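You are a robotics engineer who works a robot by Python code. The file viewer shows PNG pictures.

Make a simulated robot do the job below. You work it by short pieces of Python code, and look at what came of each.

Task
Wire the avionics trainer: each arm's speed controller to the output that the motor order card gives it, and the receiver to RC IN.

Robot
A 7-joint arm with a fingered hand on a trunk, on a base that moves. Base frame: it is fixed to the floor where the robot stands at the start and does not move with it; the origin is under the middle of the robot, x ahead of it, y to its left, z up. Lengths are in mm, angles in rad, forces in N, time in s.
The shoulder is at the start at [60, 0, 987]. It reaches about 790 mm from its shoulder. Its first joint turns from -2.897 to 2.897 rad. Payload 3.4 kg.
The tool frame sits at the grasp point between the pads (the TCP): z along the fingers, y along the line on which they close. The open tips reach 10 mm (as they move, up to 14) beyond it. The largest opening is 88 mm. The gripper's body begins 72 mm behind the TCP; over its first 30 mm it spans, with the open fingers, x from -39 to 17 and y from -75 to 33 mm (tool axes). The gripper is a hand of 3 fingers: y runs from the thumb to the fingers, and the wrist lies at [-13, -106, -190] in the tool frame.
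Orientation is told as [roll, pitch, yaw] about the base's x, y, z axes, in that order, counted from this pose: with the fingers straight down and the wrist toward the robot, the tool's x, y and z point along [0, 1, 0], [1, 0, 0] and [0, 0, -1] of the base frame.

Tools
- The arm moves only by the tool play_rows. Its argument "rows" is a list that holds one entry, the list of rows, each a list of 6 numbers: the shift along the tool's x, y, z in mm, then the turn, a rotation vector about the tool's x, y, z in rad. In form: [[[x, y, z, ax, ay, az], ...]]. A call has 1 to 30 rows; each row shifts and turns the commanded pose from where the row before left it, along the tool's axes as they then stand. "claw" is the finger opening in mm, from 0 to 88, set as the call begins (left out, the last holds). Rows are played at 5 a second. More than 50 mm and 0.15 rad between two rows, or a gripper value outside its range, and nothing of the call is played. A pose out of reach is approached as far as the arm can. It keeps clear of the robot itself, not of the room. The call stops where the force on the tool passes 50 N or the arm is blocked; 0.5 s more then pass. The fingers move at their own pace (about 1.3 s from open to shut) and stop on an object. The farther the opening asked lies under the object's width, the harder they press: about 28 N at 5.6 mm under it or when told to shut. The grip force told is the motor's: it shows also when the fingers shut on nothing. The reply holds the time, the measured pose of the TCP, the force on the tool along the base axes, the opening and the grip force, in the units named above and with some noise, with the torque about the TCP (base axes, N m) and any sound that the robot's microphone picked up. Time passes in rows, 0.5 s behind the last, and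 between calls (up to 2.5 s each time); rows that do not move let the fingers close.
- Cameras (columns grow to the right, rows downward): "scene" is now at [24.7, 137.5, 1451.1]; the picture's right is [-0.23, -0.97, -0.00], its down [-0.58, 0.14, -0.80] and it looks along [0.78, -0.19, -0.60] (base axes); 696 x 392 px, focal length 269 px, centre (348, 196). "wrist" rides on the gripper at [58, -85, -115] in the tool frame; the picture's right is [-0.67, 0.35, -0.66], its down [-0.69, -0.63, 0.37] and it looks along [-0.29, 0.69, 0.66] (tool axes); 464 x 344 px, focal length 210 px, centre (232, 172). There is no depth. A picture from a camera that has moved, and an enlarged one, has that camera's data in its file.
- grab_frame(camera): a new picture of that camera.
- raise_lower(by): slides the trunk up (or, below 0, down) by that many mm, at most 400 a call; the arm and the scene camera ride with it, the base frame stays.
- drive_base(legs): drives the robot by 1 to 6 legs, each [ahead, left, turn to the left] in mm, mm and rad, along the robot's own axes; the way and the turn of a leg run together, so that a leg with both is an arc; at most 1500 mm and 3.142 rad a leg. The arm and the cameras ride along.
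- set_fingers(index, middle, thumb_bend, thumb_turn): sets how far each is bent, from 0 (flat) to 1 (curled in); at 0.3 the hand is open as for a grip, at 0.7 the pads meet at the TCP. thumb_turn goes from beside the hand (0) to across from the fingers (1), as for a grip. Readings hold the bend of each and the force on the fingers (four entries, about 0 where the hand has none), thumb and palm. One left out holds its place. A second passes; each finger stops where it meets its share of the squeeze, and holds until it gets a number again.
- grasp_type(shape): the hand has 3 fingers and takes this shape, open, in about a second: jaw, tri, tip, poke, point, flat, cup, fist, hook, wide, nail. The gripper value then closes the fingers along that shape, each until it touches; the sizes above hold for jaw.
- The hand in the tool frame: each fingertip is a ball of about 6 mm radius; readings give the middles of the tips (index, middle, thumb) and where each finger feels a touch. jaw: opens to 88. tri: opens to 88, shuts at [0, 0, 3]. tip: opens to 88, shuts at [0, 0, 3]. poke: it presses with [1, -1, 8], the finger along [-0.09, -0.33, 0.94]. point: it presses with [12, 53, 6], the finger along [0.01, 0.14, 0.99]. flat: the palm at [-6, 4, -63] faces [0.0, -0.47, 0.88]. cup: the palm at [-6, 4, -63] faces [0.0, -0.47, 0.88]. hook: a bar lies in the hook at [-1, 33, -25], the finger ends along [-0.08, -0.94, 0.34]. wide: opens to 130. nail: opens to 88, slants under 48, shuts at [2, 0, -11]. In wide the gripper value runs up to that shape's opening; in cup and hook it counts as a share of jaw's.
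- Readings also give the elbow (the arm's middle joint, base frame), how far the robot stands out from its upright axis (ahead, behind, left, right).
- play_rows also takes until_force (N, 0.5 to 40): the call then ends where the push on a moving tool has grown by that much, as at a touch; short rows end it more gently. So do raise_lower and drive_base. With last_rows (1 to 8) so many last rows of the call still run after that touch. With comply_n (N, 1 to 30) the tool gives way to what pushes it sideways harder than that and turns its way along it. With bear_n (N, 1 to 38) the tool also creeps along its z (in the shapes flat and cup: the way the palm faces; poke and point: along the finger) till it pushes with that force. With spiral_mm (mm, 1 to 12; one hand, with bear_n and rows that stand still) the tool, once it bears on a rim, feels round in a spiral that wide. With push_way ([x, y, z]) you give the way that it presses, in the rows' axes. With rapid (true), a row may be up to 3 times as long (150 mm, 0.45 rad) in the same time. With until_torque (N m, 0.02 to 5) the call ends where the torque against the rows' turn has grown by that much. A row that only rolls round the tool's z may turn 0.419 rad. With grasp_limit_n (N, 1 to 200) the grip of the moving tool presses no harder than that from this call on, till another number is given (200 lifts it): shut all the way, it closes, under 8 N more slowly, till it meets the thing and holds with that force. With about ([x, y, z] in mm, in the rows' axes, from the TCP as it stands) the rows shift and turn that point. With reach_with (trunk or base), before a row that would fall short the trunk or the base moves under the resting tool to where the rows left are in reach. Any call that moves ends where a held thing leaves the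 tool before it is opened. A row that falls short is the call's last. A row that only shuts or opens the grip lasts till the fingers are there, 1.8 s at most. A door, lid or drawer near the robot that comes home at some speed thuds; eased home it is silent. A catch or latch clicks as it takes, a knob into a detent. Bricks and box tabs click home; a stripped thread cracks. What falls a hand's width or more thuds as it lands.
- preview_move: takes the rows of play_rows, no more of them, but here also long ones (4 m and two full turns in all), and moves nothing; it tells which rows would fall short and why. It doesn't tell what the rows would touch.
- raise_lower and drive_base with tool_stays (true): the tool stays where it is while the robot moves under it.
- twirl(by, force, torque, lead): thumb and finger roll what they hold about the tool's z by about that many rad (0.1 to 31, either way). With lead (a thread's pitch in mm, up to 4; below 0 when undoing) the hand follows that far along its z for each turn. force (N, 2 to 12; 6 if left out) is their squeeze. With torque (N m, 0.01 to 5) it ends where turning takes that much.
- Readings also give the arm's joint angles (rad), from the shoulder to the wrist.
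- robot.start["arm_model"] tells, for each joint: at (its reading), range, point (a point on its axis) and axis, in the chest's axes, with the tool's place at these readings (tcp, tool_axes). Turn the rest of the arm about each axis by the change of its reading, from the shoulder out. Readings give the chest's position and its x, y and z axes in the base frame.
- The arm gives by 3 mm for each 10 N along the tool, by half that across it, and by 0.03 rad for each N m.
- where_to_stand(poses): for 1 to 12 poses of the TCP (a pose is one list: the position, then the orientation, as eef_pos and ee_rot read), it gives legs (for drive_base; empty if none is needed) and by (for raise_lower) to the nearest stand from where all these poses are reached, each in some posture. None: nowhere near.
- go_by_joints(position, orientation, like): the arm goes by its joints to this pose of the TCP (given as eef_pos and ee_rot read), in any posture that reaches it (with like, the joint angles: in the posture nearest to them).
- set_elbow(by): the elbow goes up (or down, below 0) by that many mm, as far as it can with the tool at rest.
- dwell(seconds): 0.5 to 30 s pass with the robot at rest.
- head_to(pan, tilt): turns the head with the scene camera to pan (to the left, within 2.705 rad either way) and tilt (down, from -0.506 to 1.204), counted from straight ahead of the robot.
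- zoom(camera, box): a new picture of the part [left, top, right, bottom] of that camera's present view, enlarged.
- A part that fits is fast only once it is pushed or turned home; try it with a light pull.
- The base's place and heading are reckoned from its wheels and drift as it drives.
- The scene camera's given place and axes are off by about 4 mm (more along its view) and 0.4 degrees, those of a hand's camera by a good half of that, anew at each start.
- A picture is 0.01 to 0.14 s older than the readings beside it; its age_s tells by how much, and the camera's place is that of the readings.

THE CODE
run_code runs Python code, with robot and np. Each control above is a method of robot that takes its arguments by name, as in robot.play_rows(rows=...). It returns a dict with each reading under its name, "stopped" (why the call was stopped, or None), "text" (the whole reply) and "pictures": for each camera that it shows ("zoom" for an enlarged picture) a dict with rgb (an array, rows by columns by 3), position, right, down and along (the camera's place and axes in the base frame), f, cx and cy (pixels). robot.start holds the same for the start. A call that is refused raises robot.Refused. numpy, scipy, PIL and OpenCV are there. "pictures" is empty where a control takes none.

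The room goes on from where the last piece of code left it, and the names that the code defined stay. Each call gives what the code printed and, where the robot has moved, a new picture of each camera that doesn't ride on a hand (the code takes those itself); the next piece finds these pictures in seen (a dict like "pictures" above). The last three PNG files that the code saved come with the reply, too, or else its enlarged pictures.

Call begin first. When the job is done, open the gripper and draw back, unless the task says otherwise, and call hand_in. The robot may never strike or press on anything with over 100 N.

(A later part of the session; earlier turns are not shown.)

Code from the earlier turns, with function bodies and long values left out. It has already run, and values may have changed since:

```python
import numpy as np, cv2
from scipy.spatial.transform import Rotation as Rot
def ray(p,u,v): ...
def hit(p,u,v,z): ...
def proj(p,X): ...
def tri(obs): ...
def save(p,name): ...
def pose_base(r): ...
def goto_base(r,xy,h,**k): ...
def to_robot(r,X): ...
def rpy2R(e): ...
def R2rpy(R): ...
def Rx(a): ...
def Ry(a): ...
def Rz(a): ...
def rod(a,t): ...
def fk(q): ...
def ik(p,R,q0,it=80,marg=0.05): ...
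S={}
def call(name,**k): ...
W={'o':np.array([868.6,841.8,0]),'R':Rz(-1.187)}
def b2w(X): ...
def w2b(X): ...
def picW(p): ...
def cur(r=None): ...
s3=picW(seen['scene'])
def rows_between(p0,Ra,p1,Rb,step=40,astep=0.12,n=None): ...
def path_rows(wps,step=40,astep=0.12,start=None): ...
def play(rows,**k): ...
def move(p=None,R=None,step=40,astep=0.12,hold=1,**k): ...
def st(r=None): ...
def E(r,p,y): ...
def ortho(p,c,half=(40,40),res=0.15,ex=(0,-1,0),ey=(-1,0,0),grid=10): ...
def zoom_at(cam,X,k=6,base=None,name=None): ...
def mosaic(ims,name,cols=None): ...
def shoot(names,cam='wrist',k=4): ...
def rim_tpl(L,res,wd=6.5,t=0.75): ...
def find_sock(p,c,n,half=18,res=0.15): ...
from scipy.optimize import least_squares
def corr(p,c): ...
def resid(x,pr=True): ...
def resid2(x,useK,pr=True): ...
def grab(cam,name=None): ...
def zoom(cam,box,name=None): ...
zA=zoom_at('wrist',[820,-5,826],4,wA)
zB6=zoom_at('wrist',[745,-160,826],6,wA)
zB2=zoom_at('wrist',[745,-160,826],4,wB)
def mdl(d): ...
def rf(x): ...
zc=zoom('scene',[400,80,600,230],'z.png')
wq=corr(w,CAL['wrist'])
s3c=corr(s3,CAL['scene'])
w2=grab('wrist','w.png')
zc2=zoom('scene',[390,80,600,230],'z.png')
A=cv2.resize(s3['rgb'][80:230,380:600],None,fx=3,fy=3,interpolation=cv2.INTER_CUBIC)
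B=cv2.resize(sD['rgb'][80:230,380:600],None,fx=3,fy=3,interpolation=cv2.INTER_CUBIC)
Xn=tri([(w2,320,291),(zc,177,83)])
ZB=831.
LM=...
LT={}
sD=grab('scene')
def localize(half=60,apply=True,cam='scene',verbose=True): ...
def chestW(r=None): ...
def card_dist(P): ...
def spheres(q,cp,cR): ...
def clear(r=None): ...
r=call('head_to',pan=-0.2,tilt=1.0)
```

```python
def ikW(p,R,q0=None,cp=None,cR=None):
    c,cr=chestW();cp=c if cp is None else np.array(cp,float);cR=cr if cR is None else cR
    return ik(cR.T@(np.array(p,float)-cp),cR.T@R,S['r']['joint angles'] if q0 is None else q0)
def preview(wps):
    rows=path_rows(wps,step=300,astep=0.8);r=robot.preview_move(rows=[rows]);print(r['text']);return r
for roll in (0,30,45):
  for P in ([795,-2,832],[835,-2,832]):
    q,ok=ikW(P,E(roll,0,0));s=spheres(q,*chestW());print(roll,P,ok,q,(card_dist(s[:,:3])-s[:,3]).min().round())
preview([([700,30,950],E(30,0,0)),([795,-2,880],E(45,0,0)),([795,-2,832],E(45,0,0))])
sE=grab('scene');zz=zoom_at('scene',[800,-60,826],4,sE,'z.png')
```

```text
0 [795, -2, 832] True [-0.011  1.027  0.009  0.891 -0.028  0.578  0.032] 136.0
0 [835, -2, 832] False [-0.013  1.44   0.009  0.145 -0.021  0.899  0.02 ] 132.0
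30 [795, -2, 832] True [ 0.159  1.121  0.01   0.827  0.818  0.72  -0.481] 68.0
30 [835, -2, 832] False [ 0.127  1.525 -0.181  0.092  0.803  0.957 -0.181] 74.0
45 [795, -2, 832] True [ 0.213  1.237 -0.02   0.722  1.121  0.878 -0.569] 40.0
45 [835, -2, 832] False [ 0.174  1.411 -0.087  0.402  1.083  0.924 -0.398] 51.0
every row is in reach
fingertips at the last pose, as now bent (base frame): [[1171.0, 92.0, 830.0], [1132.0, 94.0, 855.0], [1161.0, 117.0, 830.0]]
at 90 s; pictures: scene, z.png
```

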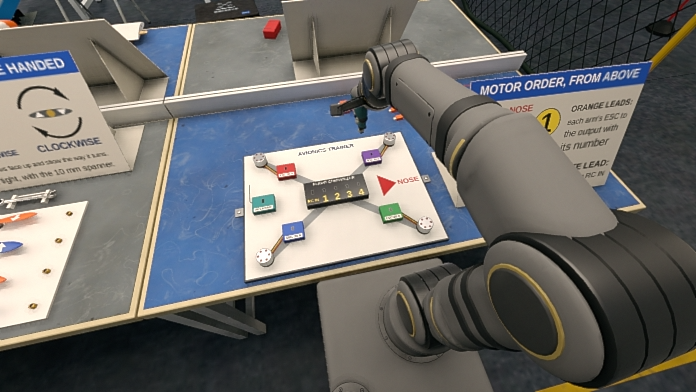

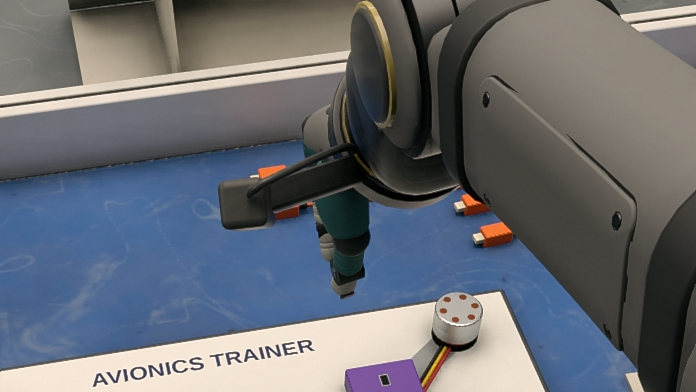

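```python
from scipy.ndimage import map_coordinates, gaussian_filter
DIM={'o':np.array([23.5,13.5,11,7,8,3.1,0.9])}
SG=np.array([[i,j,k] for i in(-1,1) for j in(-1,1) for k in(-1,1)],float)
_d=np.array([[i,j,k] for i in range(3) for j in range(3) for k in range(3)][1:],float);_d/=np.linalg.norm(_d,axis=1)[:,None]
def parts(d):
    L,Wd,T,l,w_,t,rr=d
    body=np.concatenate([s*(np.array([L,Wd,T])/2-rr)+s*_d*rr for s in SG])
    met=SG*[l/2,w_/2,t/2]+[L/2+l/2,0,0]
    an=np.linspace(0,2*np.pi,12,endpoint=False)
    rel=np.array([[x,2.6*np.cos(a_),2.6*np.sin(a_)] for x in(-L/2,-L/2-7) for a_ in an])
    return body,met,rel
def hull_samples(p,c,R,d,spacing=4):
    P=parts(d);UV=[proj(p,c+q@R.T).astype(np.float32) for q in P];H=[cv2.convexHull(u,returnPoints=False).ravel() for u in UV]
    a=R.T@(p['position']-c);front=a[0]>d[0]/2;out=[]
    for k in(0,1):
        cen=UV[k].mean(0)
        for i,j in zip(H[k],np.roll(H[k],-1)):
            e=UV[k][j]-UV[k][i];Ln=np.linalg.norm(e)
            if Ln<spacing*1.5: continue
            n=np.array([e[1],-e[0]])/Ln
            if n@(UV[k][i]-cen)<0:n=-n
            m=int(Ln/spacing)
            for t in (np.arange(m)+.5)/m:
                u=UV[k][i]+t*e
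                def ins(kk,mg): return cv2.pointPolygonTest(UV[kk][H[kk]],(float(u[0]),float(u[1])),True)>-mg
                if k==0 and (ins(1,2) or ins(2,2)): continue
                if k==1 and not front and ins(0,2): continue
                out.append((k,i,j,t,n))
    return out
def fit_plug(pics,c,R,d,free='table',fd=(),ranges=(14,9,6,4,3),prior=None,mask=None,verbose=True):
    c=np.array(c,float);R=R.copy();d=np.array(d,float);c0=c.copy();R00=R.copy()
    IM=[gaussian_filter(p['rgb'].astype(float),(0.8,0.8,0)) for p in pics]
    for rg in ranges:
        M=[]
        for pi,(p,im) in enumerate(zip(pics,IM)):
            sc=p['f']/((c-p['position'])@p['along']);P=parts(d);g_=max(2.,rg*sc/8)
            for k,i,j,t,n in hull_samples(p,c,R,d,max(2,sc*0.6)):
                u=proj(p,c+R@(P[k][i]*(1-t)+P[k][j]*t));ss=np.arange(-g_,g_+.01,.25)
                pts=u+ss[:,None]*n
                if pts.min()<2 or pts[:,0].max()>im.shape[1]-2 or pts[:,1].max()>im.shape[0]-2: continue
                if mask is not None and mask[pi] is not None and mask[pi][int(u[1]),int(u[0])]: continue
                def smp(o): return np.array([map_coordinates(im[...,ch],[(pts+o*n)[:,1]-.5,(pts+o*n)[:,0]-.5],order=1) for ch in range(3)]).T
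                a_,b_=smp(-1),smp(1)
                if k==0 and d[4]<9.5: gr=(a_[:,0]-a_[:,2])/(a_[:,0]+a_[:,2]+40)-(b_[:,0]-b_[:,2])/(b_[:,0]+b_[:,2]+40);gr=gr*200
                else: gr=np.linalg.norm(a_-b_,axis=1)
                gw=gr*np.exp(-(ss/g_)**2*0.5);m=gw.argmax()
                if gr[m]<12 or m in(0,len(ss)-1): continue
                M.append((pi,k,i,j,t,n,pts[m],sc))
        if len(M)<8: print('few edges');return c,R,d,9
        pi_=np.array([m[0] for m in M]);nn=np.array([m[5] for m in M]);tg=np.array([m[6] for m in M]);scs=np.array([m[7] for m in M]);tt=np.array([m[4] for m in M])[:,None]
        off=[0,len(parts(d)[0])];ii=np.array([off[m[1]]+m[2] for m in M]);jj=np.array([off[m[1]]+m[3] for m in M])
        def unpack(x):
            dd=d.copy();dd[list(fd)]+=x[6:]
            if free=='table': return c+[x[0],x[1],0],Rz(x[5])@R,dd
            if free=='tablez': return c+x[:3],Rz(x[5])@R,dd
            return c+x[:3],Rot.from_rotvec(x[3:6]).as_matrix()@R,dd
        def rs(x,pr=True):
            cc,RR,dd=unpack(x);P=np.concatenate(parts(dd)[:2]);X=cc+(P[ii]*(1-tt)+P[jj]*tt)@RR.T;uv=np.zeros((len(M),2))
            for k,p in enumerate(pics):
                if (pi_==k).any(): uv[pi_==k]=proj(p,X[pi_==k])
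            e=((uv-tg)*nn).sum(1)/scs
            if not pr: return e
            f0=max(0.12,rg*0.03);e=np.sign(e)*np.sqrt(np.log1p((e/f0)**2))
            return np.r_[e,x*0.01,prior(cc,RR) if prior else []]
        s=least_squares(rs,np.zeros(6+len(fd)),x_scale=np.r_[1,1,1,.05,.05,.05,np.ones(len(fd))],max_nfev=40);e=rs(s.x,False);c,R,d=unpack(s.x)
    q=np.median(abs(e))
    if verbose: print('fit n',len(M),'med',q.round(2),'inl',(abs(e)<0.3).mean().round(2))
    return c,R,d,q
def draw(p,c,R,d,k=2,crop=32):
    sc=p['f']/((c-p['position'])@p['along']);u=proj(p,c);h=crop*sc*0.8;k=230/h
    Mx=np.array([[k,0,230-k*(u[0]-.5)],[0,k,230-k*(u[1]-.5)]]);im=cv2.warpAffine(p['rgb'],Mx,(460,460),flags=cv2.INTER_CUBIC)
    for P,col in zip(parts(d)[:2],[(0,255,0),(255,0,255)]):
        uv=(proj(p,c+P@R.T)-u)*k+230;h_=cv2.convexHull(uv.astype(np.float32))
        cv2.polylines(im,[(h_*16).astype(np.int32)],True,col,1,cv2.LINE_AA,4)
    return im
c,R,d,q=fit_plug([zB6,zB2],[728.1,-165.7,828.7],Rz(1.684),DIM['o'],'tablez',fd=range(6));print(c,d,Rot.from_matrix(R).as_rotvec())
c2,R2,d2,q=fit_plug([zB6,zB2],[767,-161,828.7],Rz(1.684),DIM['o'],'tablez',fd=range(6),ranges=(24,20,14,9,6,4,3));print(c2,d2,Rot.from_matrix(R2).as_rotvec())
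mosaic([draw(zB6,c,R,d),draw(zB2,c,R,d),draw(zB2,c2,R2,d2)],'m.png')
```

```text
fit n 297 med 0.07 inl 0.96
[ 728.001 -165.805  828.731] [23.209 13.39  11.594  6.815  7.678  3.462  0.9  ] [0.   0.   1.68]
fit n 293 med 0.06 inl 1.0
[ 767.725 -161.845  828.061] [23.465 13.49  11.625  6.853  7.653  3.638  0.9  ] [0.    0.    1.683]
at 90 s; pictures: m.png
```

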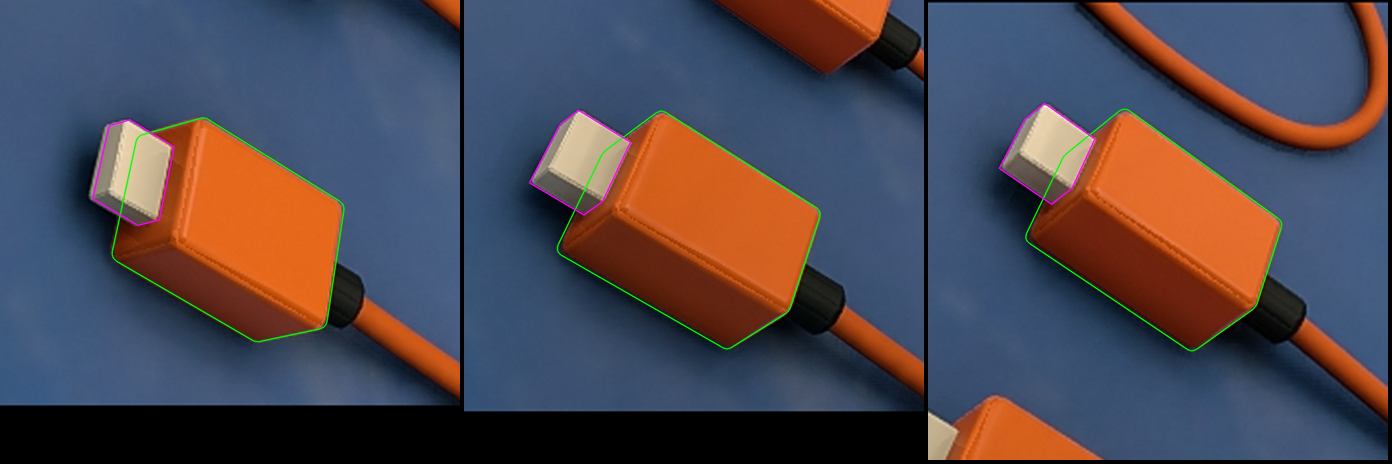

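```python
DIM['o']=np.array([23.3,13.4,11.5,6.9,7.7,3.5,0.9]);ZT=822.8;ZP=828.4
ZZ=np.array([0,0,1.])
def grasp_R(a,th=45,typ='P'):
    th=np.radians(th);a=np.array(a,float);z=a*np.sin(th)-ZZ*np.cos(th);x=a*np.cos(th)+ZZ*np.sin(th)
    if typ=='M':x=-x
    return np.array([x,np.cross(z,x),z]).T
def smove(p=None,R=None,chunk=5,minclear=15,step=35,astep=0.12,hold=2,**k):
    p0,Ra=cur();p=p0 if p is None else np.array(p,float);R=Ra if R is None else R
    rows=rows_between(p0,Ra,p,R,step,astep);n=len(rows);rv=Rot.from_matrix(Ra.T@R).as_rotvec();i=0
    while i<n:
        j=min(n,i+chunk);q=S['r']['joint angles'];mc=999
        for t in range(i+1,j+1):
            q,ok=ikW(p0+(p-p0)*t/n,Ra@Rot.from_rotvec(rv*t/n).as_matrix(),q);s=spheres(q,*chestW());mc=min(mc,(card_dist(s[:,:3])-s[:,3]).min())
        if mc<minclear and mc<clear()[0]: raise RuntimeError('card clearance %d'%mc)
        if mc<70 and chunk>2: j=min(n,i+2)
        r=play(rows[i:j]+([[0.]*6]*hold if j==n else []),**k);i=j
        if r['stopped']: raise RuntimeError('stopped')
    return r
r=play([[0.]*6]*3,claw=30)
Rg=grasp_R([0,1,0])
smove([700,40,940],E(25,0,0));st();print(clear())
smove([790,-5,875],Rg);st();print(clear())
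wH=grab('wrist','w.png');zH=zoom_at('wrist',[795,-2,ZP],3,wH)
c,R,d,q=fit_plug([zH],[794,-3,ZP],Rz(1.57),DIM['o'],ranges=(30,24,14,9,6,4,3));print(c,Rot.from_matrix(R).as_rotvec())
mosaic([zH['rgb'],draw(zH,c,R,d)],'m.png')
```

```text
p [698.8  39.7 940.6] rpy [25.1  0.3  0.1] F [0.3 0.2 0.6] w 31.4 g 0.0 q [0.049, 0.49, -0.021, 1.501, 0.737, 0.613, -0.415] elb [ 301.  -33. 1201.] chest 990
(123, 14)
p [791.6  -5.9 873.4] rpy [44.7 -0.1  0.1] F [-0.2 -0.3 -0.6] w 31.4 g 0.1 q [0.272, 1.133, 0.108, 0.775, 0.955, 0.876, -0.49] elb [ 387.  -86. 1070.] chest 990
(36, 12)
fit n 17 med 0.12 inl 0.71
[790.218  -4.999 828.4  ] [0.    0.    1.138]
at 96 s; pictures: scene, w.png, m.png
```

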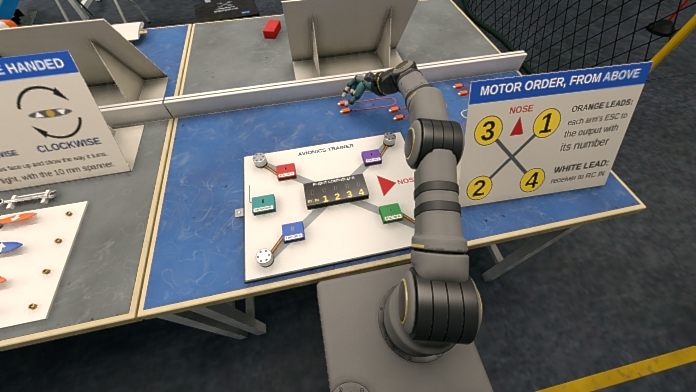

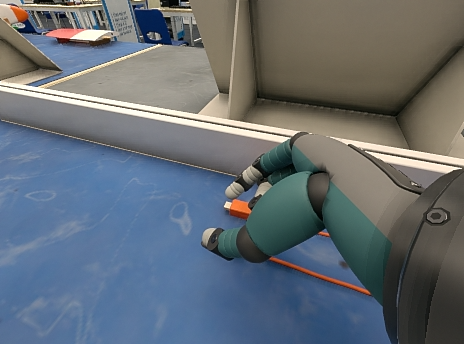

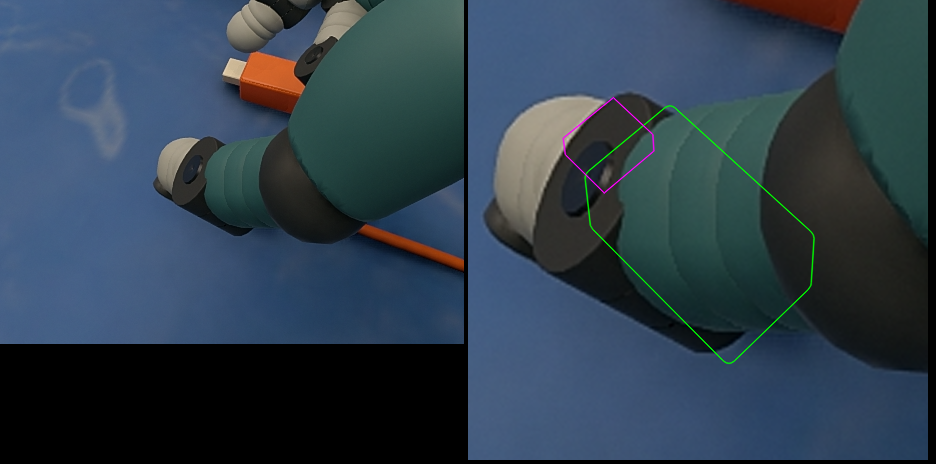

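```python
RG=(30,24,14,9,6,4,3)
cA,RA,d,q=fit_plug([zA],[793,-3,ZP],Rz(1.57),DIM['o'],ranges=RG);print(cA,Rot.from_matrix(RA).as_rotvec())
cA1,RA1,d,q=fit_plug([zA],[833,-3,ZP],Rz(1.57),DIM['o'],ranges=RG);print(cA1,Rot.from_matrix(RA1).as_rotvec())
cB1,RB1,d,q=fit_plug([zH],cA1,RA1,DIM['o'],ranges=RG);print(cB1,Rot.from_matrix(RB1).as_rotvec())
zS=zoom_at('scene',cA,6)
cS,RS,d,q=fit_plug([zS],cA,RA,DIM['o'],ranges=RG);print(cS,Rot.from_matrix(RS).as_rotvec())
mosaic([draw(zA,cA,RA,d),draw(zH,cB1,RB1,d),draw(zS,cS,RS,d)],'m.png');save(zS,'z.png')
```

```text
fit n 128 med 0.01 inl 0.96
[791.757  -4.164 828.4  ] [0.    0.    1.609]
fit n 115 med 0.0 inl 0.94
[831.169  -3.094 828.4  ] [0.    0.    1.607]
fit n 85 med 0.07 inl 0.99
[831.062  -4.244 828.4  ] [0.  0.  1.6]
fit n 74 med 0.13 inl 0.89
[793.     -3.665 828.4  ] [0.    0.    1.605]
at 96 s; pictures: m.png, z.png
```

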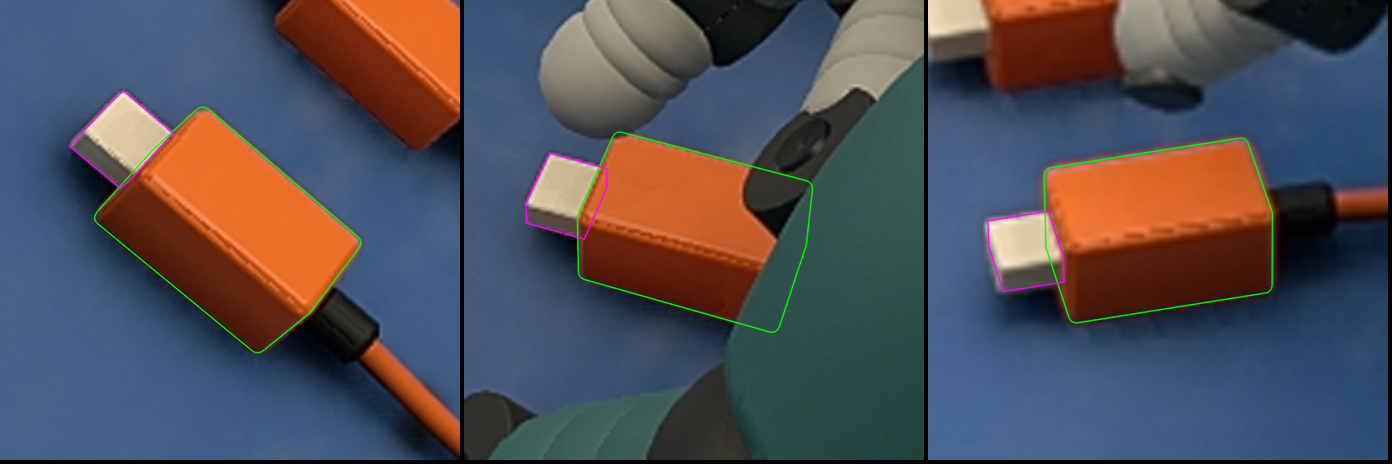

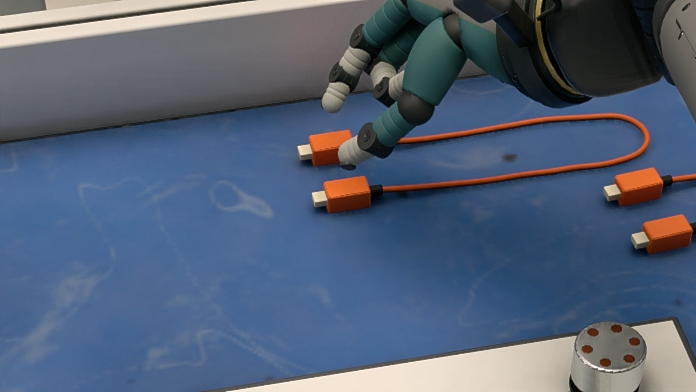

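```python
def hold(n=2,**k): return play([[0.]*6]*n,**k)
def curm(n=3):
    ps=[];Rs=[]
    for i in range(n):
        r=call('dwell',seconds=0.5);p,R=cur(r);ps.append(p);Rs.append(R)
    return np.mean(ps,0),Rot.from_matrix(Rs).mean().as_matrix()
def settle(p,R,tol=0.4,it=3):
    for i in range(it):
        pm,Rm=curm(2);e=np.linalg.norm(p-pm);ea=np.linalg.norm(Rot.from_matrix(Rm.T@R).as_rotvec())
        if e<tol and ea<0.006:break
        play(rows_between(pm,Rm,np.array(p,float),R,10,0.05)+[[0.]*6])
    return e
def shift(dw,n=1,hold=0,**k):
    p,R=cur();v=R.T@np.array(dw,float)/n
    return play([[float(x) for x in v]+[0.,0.,0.]]*n+[[0.]*6]*hold,**k)
def Fw(r=None): return W['R'].T@np.array((r or S['r'])['force'])
a=RA[:,0];cP=np.array([792.,-4.5,ZP]);Rg=grasp_R(a)
G=cP+a*1.5;G[2]=ZT+6.6
T=G-3*Rg[:,2]
hold(3,claw=24)
smove(T+[0,0,15],Rg);print(settle(T+[0,0,15],Rg));st();print(S['r']['fingertips'],clear())
r=shift([0,0,-15],n=5,until_force=3);hold(2);st();print(T,r['finger forces'])
wH=grab('wrist');zH=zoom_at('wrist',cP,4,wH);zS=zoom_at('scene',cP,6)
mosaic([zH['rgb'],zS['rgb']],'m.png')
```

```text
0.777195788475232
p [791.5  -4.7 846.7] rpy [44.7  0.3  2.5] F [0.8 0.1 0.6] w 22.0 g 0.1 q [0.271, 1.237, 0.115, 0.672, 0.941, 0.911, -0.511] elb [ 397.  -89. 1041.] chest 990
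[[0.6, 17.8, 3.6], [-7.4, -3.4, -39.8], [0.1, -18.3, 2.7]] (34, 12)
p [791.9  -4.3 831.1] rpy [44.7  0.3  2.5] F [-0.  -0.1 -1.1] w 22.0 g 0.0 q [0.274, 1.267, 0.124, 0.67, 0.948, 0.895, -0.538] elb [ 400.  -87. 1036.] chest 990
[792.023  -5.121 831.521] [0.0, 0.0, 0.1, 0.0, 0.0, 0.1]
at 104 s; pictures: scene, m.png
```

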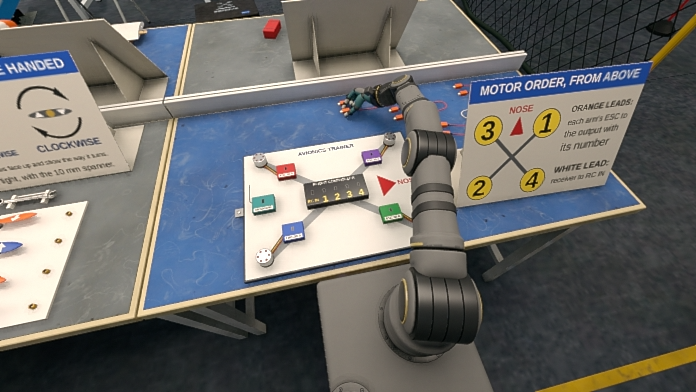

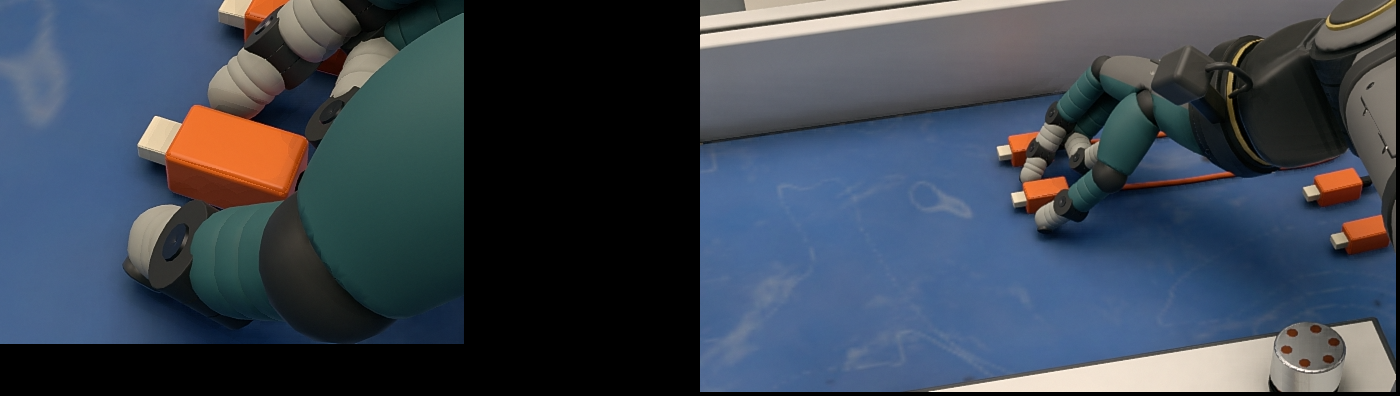

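```python
c,R,d,q=fit_plug([zH],cP,RA,DIM['o'],ranges=RG[2:]);p,Rt=cur();print(c,Rot.from_matrix(R).as_rotvec(),'in tool',Rt.T@(c-p))
r=hold(8,claw=0);st();print(r['fingertips'],r['finger forces'])
r=shift([0,0,25],n=4,hold=2);st();print(r['fingertips'],r['finger forces'])
def nominal_RH(th=45,typ='P'):
    Rg_=grasp_R([1,0,0],th,typ);return Rg_.T
def campose_tool():
    Ps=[];Rs=[]
    for i in range(4):
        r=call('dwell',seconds=0.5);p,R=cur(r);w_=grab('wrist');Ps.append(R.T@(w_['position']-p));Rs.append(R.T@np.array([w_['right'],w_['down'],w_['along']]).T)
    return np.mean(Ps,0),Rot.from_matrix(Rs).mean().as_matrix(),np.std(Ps,0)
CP,CR,sd=campose_tool();print(CP,CR,sd)
def in_tool(p):
    q=dict(p);q['position']=CP;q['right'],q['down'],q['along']=CR.T;return q
def tool_zoom(X=(3,0,5),k=5):
    b_=dict(position=CP,right=CR[:,0],down=CR[:,1],along=CR[:,2],f=209.9,cx=232.,cy=172.);u,v=proj(b_,X)
    return zoom('wrist',[u-232/k,v-172/k,u+232/k,v+172/k])
zI=tool_zoom();RH=nominal_RH();cH=np.array([0,0,3.])-1.5*RH[:,0]-1.0*RH[:,2]
def mkprior(y0,R_,sy=0.3,sr=0.08): return lambda c,R:np.r_[(c[1]-y0)/sy,Rot.from_matrix(R@R_.T).as_rotvec()/sr]
ft=np.array(S['r']['fingertips']);y0=(ft[0,1]+ft[2,1])/2
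cH,RH,d,q=fit_plug([in_tool(zI)],cH,RH,DIM['o'],'free',ranges=RG[1:],prior=mkprior(y0,RH));print(cH,np.degrees(Rot.from_matrix(RH@nominal_RH().T).as_rotvec()))
mosaic([zI['rgb'],draw(in_tool(zI),cH,RH,d)],'m.png')
```

```text
fit n 103 med 0.04 inl 1.0
[794.208  -4.79  828.4  ] [0.    0.    1.613] in tool [-2.318  2.342  1.485]
p [791.9  -4.3 831. ] rpy [44.7  0.3  2.5] F [0.8 0.6 0.2] w 8.2 g 27.4 q [0.274, 1.267, 0.124, 0.67, 0.946, 0.895, -0.538] elb [ 400.  -87. 1036.] chest 990
[[1.2, 10.1, 2.5], [-6.0, -1.5, -49.8], [-0.2, -8.8, 1.9]] [26.5, 0.0, 0.0, 0.0, 26.5, 0.0]
p [790.3  -4.3 853.9] rpy [44.7  0.3  2.5] F [ 0.1  0.8 -0.5] w 8.2 g 27.9 q [0.271, 1.218, 0.115, 0.681, 0.934, 0.916, -0.497] elb [ 395.  -86. 1048.] chest 990
[[1.2, 10.1, 2.5], [-6.0, -1.5, -49.8], [-0.2, -8.8, 1.9]] [26.5, 0.1, 0.0, 0.0, 26.5, 0.1]
[  62.113  -86.001 -114.07 ] [[-0.668 -0.689 -0.282]
 [ 0.348 -0.624  0.7  ]
 [-0.658  0.369  0.656]] [0. 0. 0.]
fit n 68 med 0.03 inl 0.99
[-1.922  0.97  -1.813] [ 4.77   1.502 -2.563]
at 110 s; pictures: scene, m.png
```

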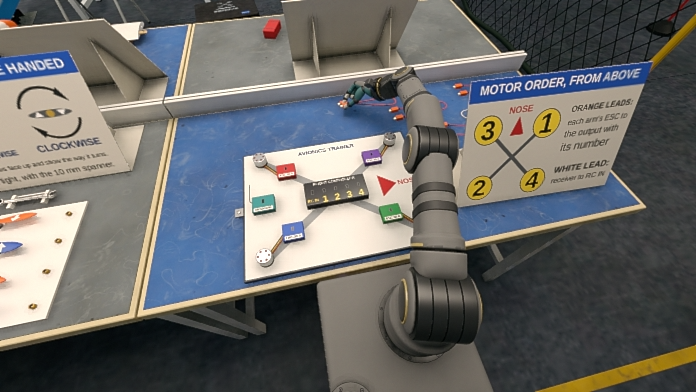

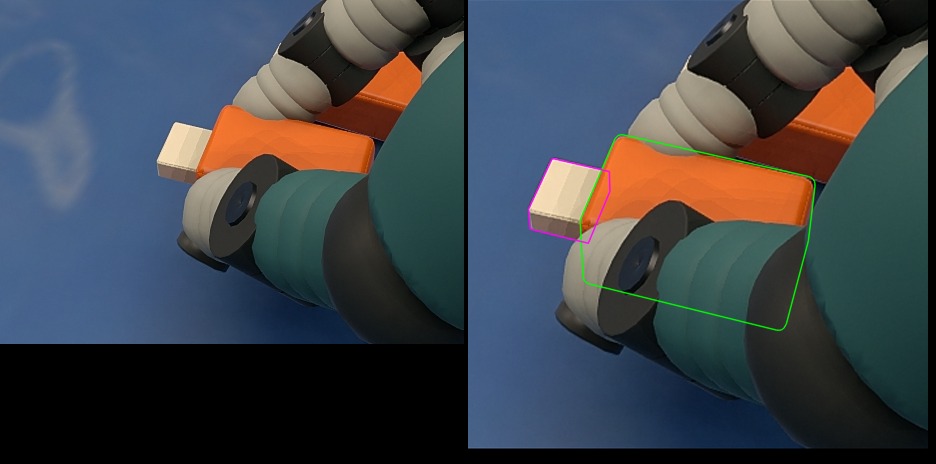

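```python
smove([740,30,920],E(30,0,0));smove([620,40,960],E(0,0,0));st()
s_a=zoom('scene',[250,60,480,200])
smove([560,20,930],E(-45,0,0));st()
s_b=zoom('scene',[230,60,460,200])
wH=grab('wrist','w.png')
mosaic([s_a['rgb'],s_b['rgb']],'m.png')
```

```text
STOPPED play_rows stopped in row 4: the held thing left the tool; the commanded pose is now the measured one
Traceback (most recent call last):
  File "code32", line 2, in <module>
    smove([740,30,920],E(30,0,0));smove([620,40,960],E(0,0,0));st()
                                  ~~~~~^^^^^^^^^^^^^^^^^^^^^^^
  File "code28", line 18, in smove
    if r['stopped']: raise RuntimeError('stopped')
                     ^^^^^^^^^^^^^^^^^^^^^^^^^^^^^
RuntimeError: stopped
at 114 s; pictures: scene
```

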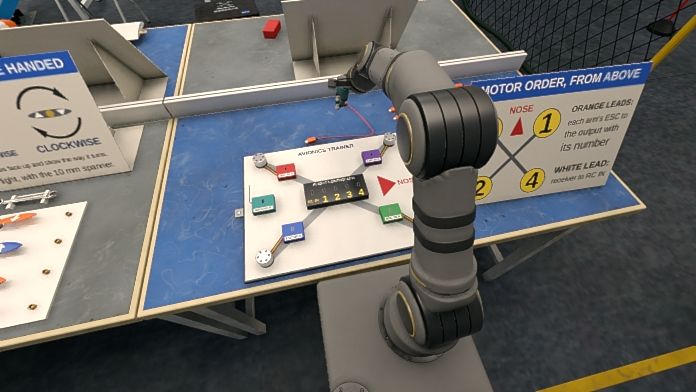

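```python
print(S['r']['text']);st()
r=call('dwell',seconds=1);print(r['fingertips'],r['finger forces'])
s_a=zoom('scene',[270,70,430,170],'z.png');wH=grab('wrist','w.png')
```

```text
clock: 114.0
eef_pos: [1157.9, 219.7, 939.6]
ee_rot: [0.284, -0.007, -1.192]
force: [-0.4, -0.3, -0.7]
moment: [-0.01, -0.01, 0.0]
gripper_width: 0.7
grasp_force: 0.0
shape: tip
bend: [0.74, 0.93, 0.81, 1.0]
finger forces: [0.0, 0.1, 0.0, 0.0, 0.1, 0.0]
fingertips: [[3.1, -6.6, -1.0], [-7.0, -3.4, -40.3], [-4.8, 4.4, -2.6]]
joint angles: [-0.075, 0.41, -0.112, 1.592, 0.56, 0.539, -0.311]
elbow: [956.7, 574.3, 1216.3]
joints allow a turn about the tool's z of: [1.571, -1.571]
trunk travel left (down, up): [-463.0, 127.0]
robot x, y, heading: [880.0, 748.3, -1.189]
stands out: [634.0, 271.0, 273.0, 279.0]
chest position: [879.1, 751.7, 989.5]
chest axes: [[0.3739, -0.9275, -0.0006], [0.9275, 0.3739, -0.0002], [0.0004, -0.0005, 1.0]]
head pan, tilt: [-0.201, 0.998]
heard: thud
stops so far: 1
stopped in row 4: the held thing left the tool; the commanded pose is now the measured one
p [684.9  36.2 939.6] rpy [16.3 -0.4 -0.2] F [ 0.1 -0.5 -0.7] w 0.7 g 0.0 q [-0.075, 0.41, -0.112, 1.592, 0.56, 0.539, -0.311] elb [ 281.  -18. 1216.] chest 990
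[[3.5, -7.8, -0.9], [-6.6, -3.1, -43.1], [-3.5, 2.6, -1.5]] [0.0, 0.1, 0.0, 0.0, 0.0, 0.0]
at 116 s; pictures: scene, z.png, w.png
```

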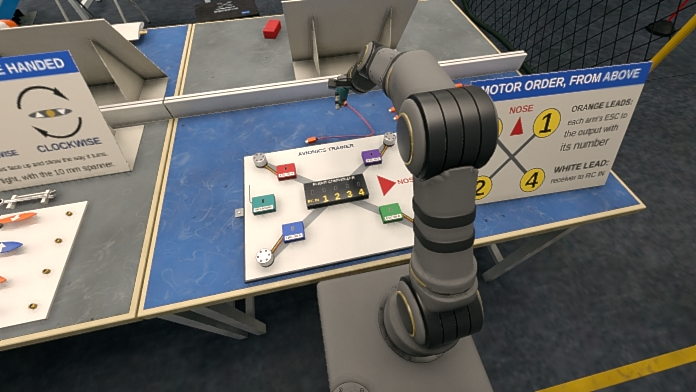

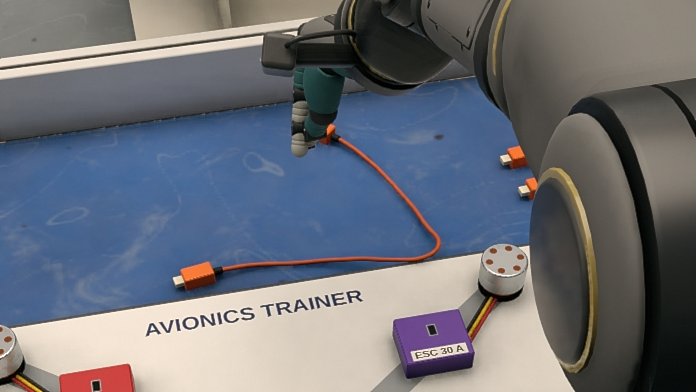

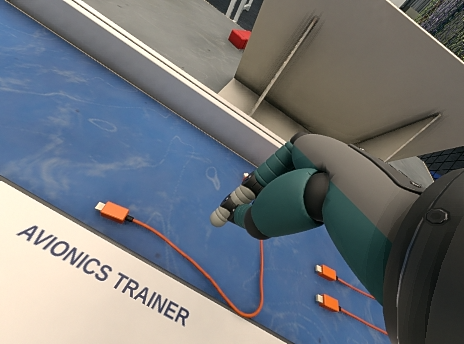

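```python
hold(4,claw=26)
c0=hit(s_a,197,276,ZP+2);tp=hit(s_a,178,282,ZP+1);print(c0,tp)
zW=zoom_at('wrist',c0,4);zS=zoom_at('scene',c0,6)
yaw=np.arctan2(*(tp-c0)[1::-1])
c,R,d,q=fit_plug([zW],[c0[0],c0[1],ZP],Rz(yaw),DIM['o'],ranges=RG);print(c,Rot.from_matrix(R).as_rotvec())
c2,R2,d,q=fit_plug([zW,zS],c,R,DIM['o'],'free',ranges=RG[1:]);print(c2,Rot.from_matrix(R2).as_euler('xyz'))
mosaic([draw(zW,c,R,d),draw(zS,c2,R2,d),ortho(zW,[c[0],c[1],ZB],(35,35),0.15)],'m.png');print(S['r']['fingertips'])
```

```text
[681.454 124.045 830.4  ] [678.996 139.146 829.4  ]
fit n 133 med 0.07 inl 0.97
[685.232 123.05  828.4  ] [0.    0.    1.747]
fit n 207 med 0.07 inl 0.87
[686.29  123.867 825.525] [ 0.09  -0.029  1.76 ]
[[0.0, 18.5, 4.5], [-7.1, -4.0, -38.5], [0.9, -20.0, 1.8]]
at 118 s; pictures: scene, m.png
```

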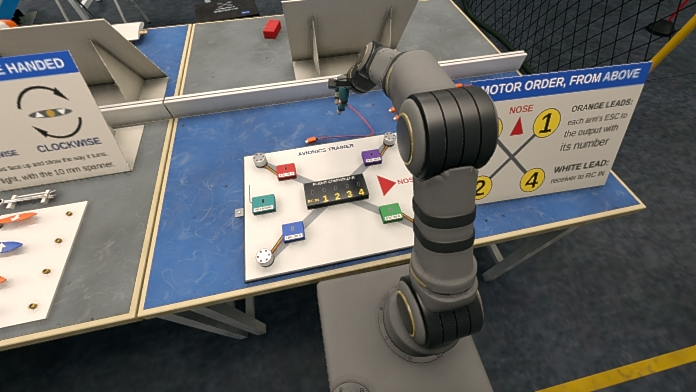

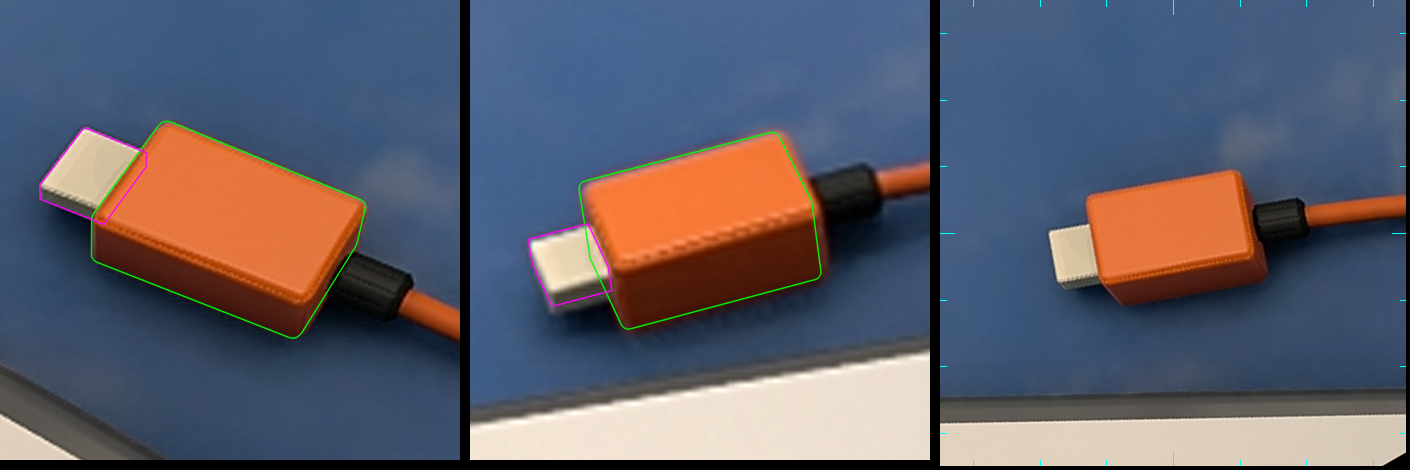

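```python
cP=np.array([685.4,123.2,ZP]);a=Rz(1.75)[:,0];Rg=grasp_R(a)
G=cP.copy();G[2]=ZT+6.0;T=G-3*Rg[:,2]+Rg[:,1]*0.8
hold(3,claw=20)
smove(T+[0,0,50]-25*a,Rg);settle(T+[0,0,14],Rg);settle(T+[0,0,14],Rg);st();print(S['r']['fingertips'],clear())
zH=zoom_at('wrist',cP,4)
r=shift([0,0,-12],n=4,until_force=3);hold(1);st()
for i in range(6):
    r=shift([0,0,-0.7],hold=1);r=call('dwell',seconds=0.6);print(cur()[0],Fw(),r['finger forces'])
    if max(r['finger forces'])>0.8 or Fw()[2]>1.5:break
print(r['fingertips'],T)
zH2=zoom_at('wrist',cP,4);zS=zoom_at('scene',cP,6)
mosaic([zH['rgb'],zH2['rgb'],zS['rgb']],'m.png')
```

```text
p [686.3 121.6 844.9] rpy [44.9  0.  10.1] F [-0.5  0.2  0.3] w 16.3 g 0.2 q [0.267, 0.803, 0.319, 1.525, 1.19, 0.614, -0.951] elb [ 350.  -67. 1148.] chest 990
[[0.1, 15.5, 4.6], [-6.4, -3.1, -40.2], [0.7, -16.2, 3.2]] (107, 12)
p [685.7 121.  831.4] rpy [44.9  0.  10.1] F [-0.3  0.6  0. ] w 16.3 g 0.1 q [0.276, 0.834, 0.332, 1.524, 1.208, 0.6, -0.99] elb [ 358.  -69. 1141.] chest 990
[685.581 121.002 831.3  ] [-0.483 -0.129  0.   ] [0.0, 0.0, 0.0, 0.0, 0.0, 0.0]
[686.008 121.261 832.2  ] [0.26  0.111 0.5  ] [0.0, 0.1, 0.1, 0.1, 0.7, 0.0]
[685.898 121.521 829.6  ] [ 1.856 -0.209  1.4  ] [0.2, 0.0, 0.1, 0.0, 1.5, 0.0]
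[[0.1, 15.5, 4.6], [-6.4, -3.1, -40.2], [-0.1, -16.0, 2.1]] [686.565 121.255 830.921]
at 136 s; pictures: scene
```

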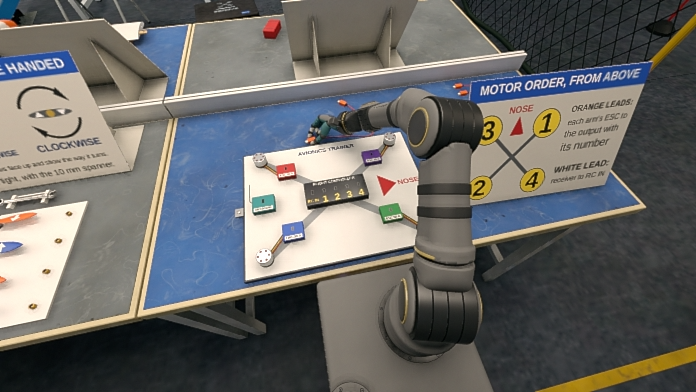

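```python
mosaic([zH['rgb'],zH2['rgb'],zS['rgb'][24:368,116:580]],'m.png')
ps=[]
for i in range(10):
    r=call('dwell',seconds=0.5);ps.append(np.r_[cur()[0],r['chest position'][2],np.degrees(R2rpy(cur()[1]))])
print(np.array(ps));print(np.std(ps,0))
```

```text
[[686.028 121.577 829.6   989.6    44.863   0.     10.13 ]
 [686.121 121.539 829.6   989.6    44.863   0.     10.13 ]
 [686.213 121.502 829.8   989.6    44.863   0.     10.13 ]
 [685.786 121.243 829.7   989.6    44.863   0.     10.13 ]
 [685.693 121.28  829.6   989.6    44.863   0.115  10.13 ]
 [685.823 121.336 829.6   989.6    44.863   0.     10.13 ]
 [686.046 121.354 829.6   989.6    44.863   0.     10.13 ]
 [686.083 121.447 829.8   989.6    44.863   0.     10.13 ]
 [686.083 121.447 829.8   989.6    44.863   0.     10.13 ]
 [686.083 121.447 829.9   989.6    44.863   0.     10.13 ]]
[0.16  0.105 0.11  0.    0.    0.034 0.   ]
at 141 s; pictures: scene, m.png
```

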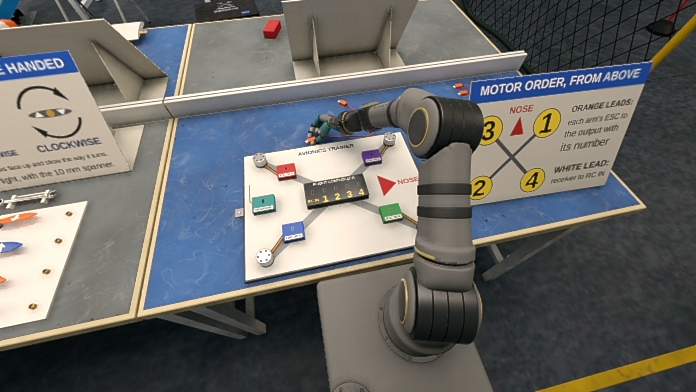

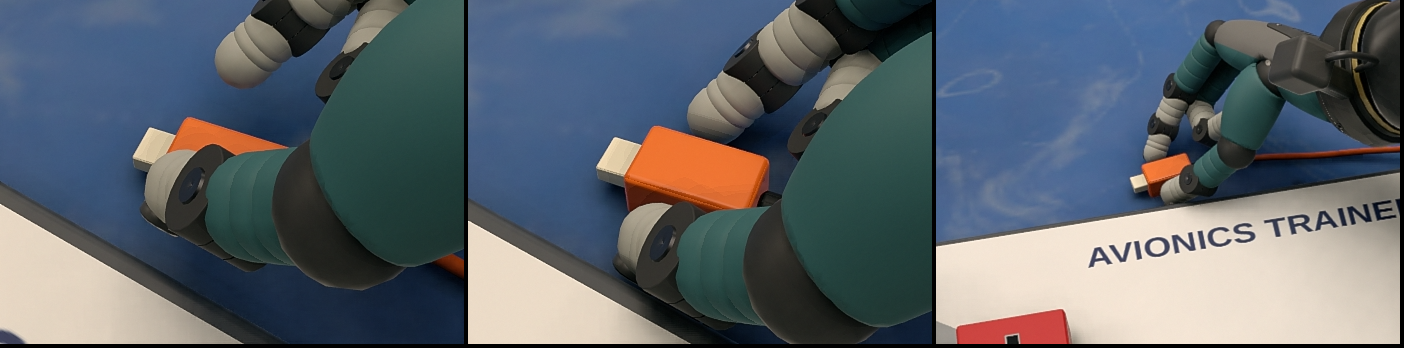

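```python
shift([0,0,30],n=2,hold=1)
def touch(xy,z0,R,dz=16):
    smove([xy[0],xy[1],z0+25],R);smove([xy[0],xy[1],z0],R)
    r=shift([0,0,-dz],n=dz,until_force=3)
    out=[]
    for k in range(3):
        r=call('dwell',seconds=1);p,Rt=cur();ft=np.array(r['fingertips'])@Rt.T+p
        print('  tcp',p[2].round(1),'tips z',ft[[0,2],2].round(1),'F',Fw().round(1),r['finger forces'])
        if k<2: shift([0,0,0.8],hold=1)
    shift([0,0,25],n=2,hold=1)
hold(3,claw=14)
print('table');touch((735,170),838,grasp_R([0,1,0]))
print('table vertical');touch((735,170),838,E(0,0,0))
smove([700,150,900],E(0,0,0));smove([590,90,900],E(0,0,0))
print('board');touch((580,90),848,E(0,0,0))
```

```text
table
STOPPED play_rows stopped in row 11: the force on the tool changed by as much as was asked; the commanded pose now lies on the row's line, as far along as the tool got
  tcp 828.5 tips z [826.3 827.8] F [-0.4 -0.1  2.2] [0.0, 0.0, 0.1, 0.0, 2.9, 0.1]
  tcp 830.3 tips z [828.1 829.6] F [0.3 0.1 2.9] [0.0, 0.1, 0.0, 0.0, 2.4, 0.1]
  tcp 830.5 tips z [828.3 829.6] F [-0.1  0.1 -0.1] [0.0, 0.1, 0.0, 0.1, 0.1, 0.1]
table vertical
STOPPED play_rows stopped in row 12: the force on the tool changed by as much as was asked; the commanded pose now lies on the row's line, as far along as the tool got
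  tcp 830.6 tips z [828.  828.5] F [-0.9  0.6  0.2] [0.7, 0.0, 0.1, 0.1, 0.7, 0.0]
  tcp 830.3 tips z [827.7 828.2] F [0.  1.1 0. ] [0.0, 0.0, 0.0, 0.1, 0.0, 0.0]
  tcp 831.4 tips z [828.8 829.3] F [-0.2 -0.8  0.4] [0.0, 0.0, 0.1, 0.0, 0.1, 0.0]
board
STOPPED play_rows stopped in row 8: the force on the tool changed by as much as was asked; the commanded pose now lies on the row's line, as far along as the tool got
  tcp 842.9 tips z [840.3 840.7] F [-0.4 -0.6  0.6] [0.2, 0.0, 0.1, 0.0, 0.7, 0.1]
  tcp 843.1 tips z [840.5 841.1] F [-0.1 -0.6 -0.2] [0.1, 0.1, 0.0, 0.0, 0.1, 0.1]
  tcp 843.7 tips z [841.1 841.7] F [-0.1 -0.1  0. ] [0.1, 0.1, 0.0, 0.0, 0.1, 0.0]
at 174 s; pictures: scene
```

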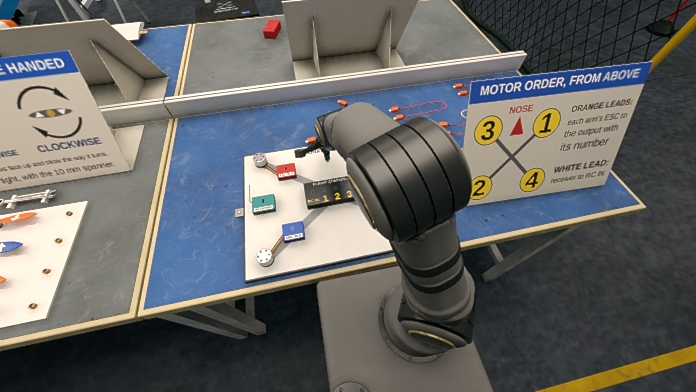

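```python
ZT=822.3;ZP=828.0;ZB=834.3
smove([640,110,900],E(20,0,5));hold(3,claw=20)
G=cP.copy();T=G-3*Rg[:,2]+Rg[:,1]*1.5;T[2]=830.3
smove(T+[0,0,30]-25*a,Rg);hold(2)
zW=zoom_at('wrist',cP,4);c,R,d,q=fit_plug([zW],[cP[0],cP[1],ZP],Rz(1.75),DIM['o'],ranges=RG[1:]);print(c,Rot.from_matrix(R).as_rotvec())
smove(T+[0,0,14],Rg);settle(T+[0,0,14],Rg);st()
r=shift([0,0,-16],n=16,until_force=2);r=call('dwell',seconds=1);st();print(r['fingertips'],r['finger forces'])
zH=zoom_at('wrist',cP,4)
c,R,d,q=fit_plug([zH],c,R,DIM['o'],ranges=RG[2:]);p,Rt=cur();print(c,Rot.from_matrix(R).as_rotvec(),'in tool',Rt.T@(c-p))
r=hold(8,claw=0,grasp_limit_n=12);st();print(r['fingertips'],r['finger forces'])
zI0=tool_zoom()
r=shift([0,0,15],n=3,hold=2);st();print(r['fingertips'],r['finger forces'])
zI1=tool_zoom()
r=call('dwell',seconds=10);st();print(r['fingertips'],r['finger forces'])
zI2=tool_zoom();zS=zoom_at('scene',cur()[0],6)
mosaic([zH['rgb'],zI0['rgb'],zI1['rgb'],zI2['rgb'],zS['rgb'][24:368,116:580]],'m.png',3)
```

```text
fit n 105 med 0.01 inl 1.0
[682.715 122.188 828.   ] [0.    0.    1.748]
p [688.6 122.1 845.8] rpy [44.8  0.2 10.1] F [ 1.2  0.5 -0.1] w 20.7 g 0.1 q [0.15, 0.785, 0.161, 1.517, 1.304, 0.681, -0.981] elb [ 349.  -48. 1150.] chest 990
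p [688.6 121.8 831.1] rpy [44.6  0.1 10. ] F [-0.5  0.3  0. ] w 20.8 g 0.1 q [0.157, 0.822, 0.173, 1.51, 1.325, 0.668, -1.023] elb [ 359.  -50. 1144.] chest 990
[[-0.5, 15.6, 3.1], [-6.4, -3.8, -38.6], [-0.2, -17.2, 2.6]] [0.0, 0.0, 0.0, 0.0, 0.0, 0.0]
fit n 81 med 0.04 inl 0.99
[683.883 122.406 828.   ] [0.    0.    1.758] in tool [-1.193 -4.552  3.185]
p [688.6 121.8 831. ] rpy [44.6  0.1 10. ] F [ 0.3 -0.6 -0.1] w 12.9 g 12.2 q [0.157, 0.822, 0.173, 1.51, 1.325, 0.668, -1.023] elb [ 359.  -50. 1144.] chest 990
[[-0.1, 11.0, 3.2], [-6.9, -2.7, -47.6], [0.1, -9.3, 2.0]] [9.9, 0.0, 0.0, 0.0, 10.0, 0.0]
p [688.9 121.5 844.8] rpy [44.7  0.  10. ] F [-0.3  0.2  0.3] w 12.9 g 11.9 q [0.152, 0.787, 0.164, 1.515, 1.3, 0.679, -0.977] elb [ 354.  -48. 1150.] chest 990
[[-0.1, 11.0, 3.2], [-6.9, -2.7, -47.6], [0.1, -9.3, 2.0]] [9.9, 0.0, 0.1, 0.1, 10.0, 0.1]
p [689.  121.5 844.8] rpy [44.7  0.  10. ] F [ 0.8  0.  -0.2] w 12.2 g 12.2 q [0.152, 0.787, 0.164, 1.515, 1.3, 0.679, -0.979] elb [ 354.  -48. 1150.] chest 990
[[-0.2, 9.1, 3.4], [-7.4, -2.2, -49.3], [1.5, -11.1, 1.8]] [9.7, 0.0, 0.1, 0.0, 9.6, 0.0]
at 202 s; pictures: scene, m.png
```

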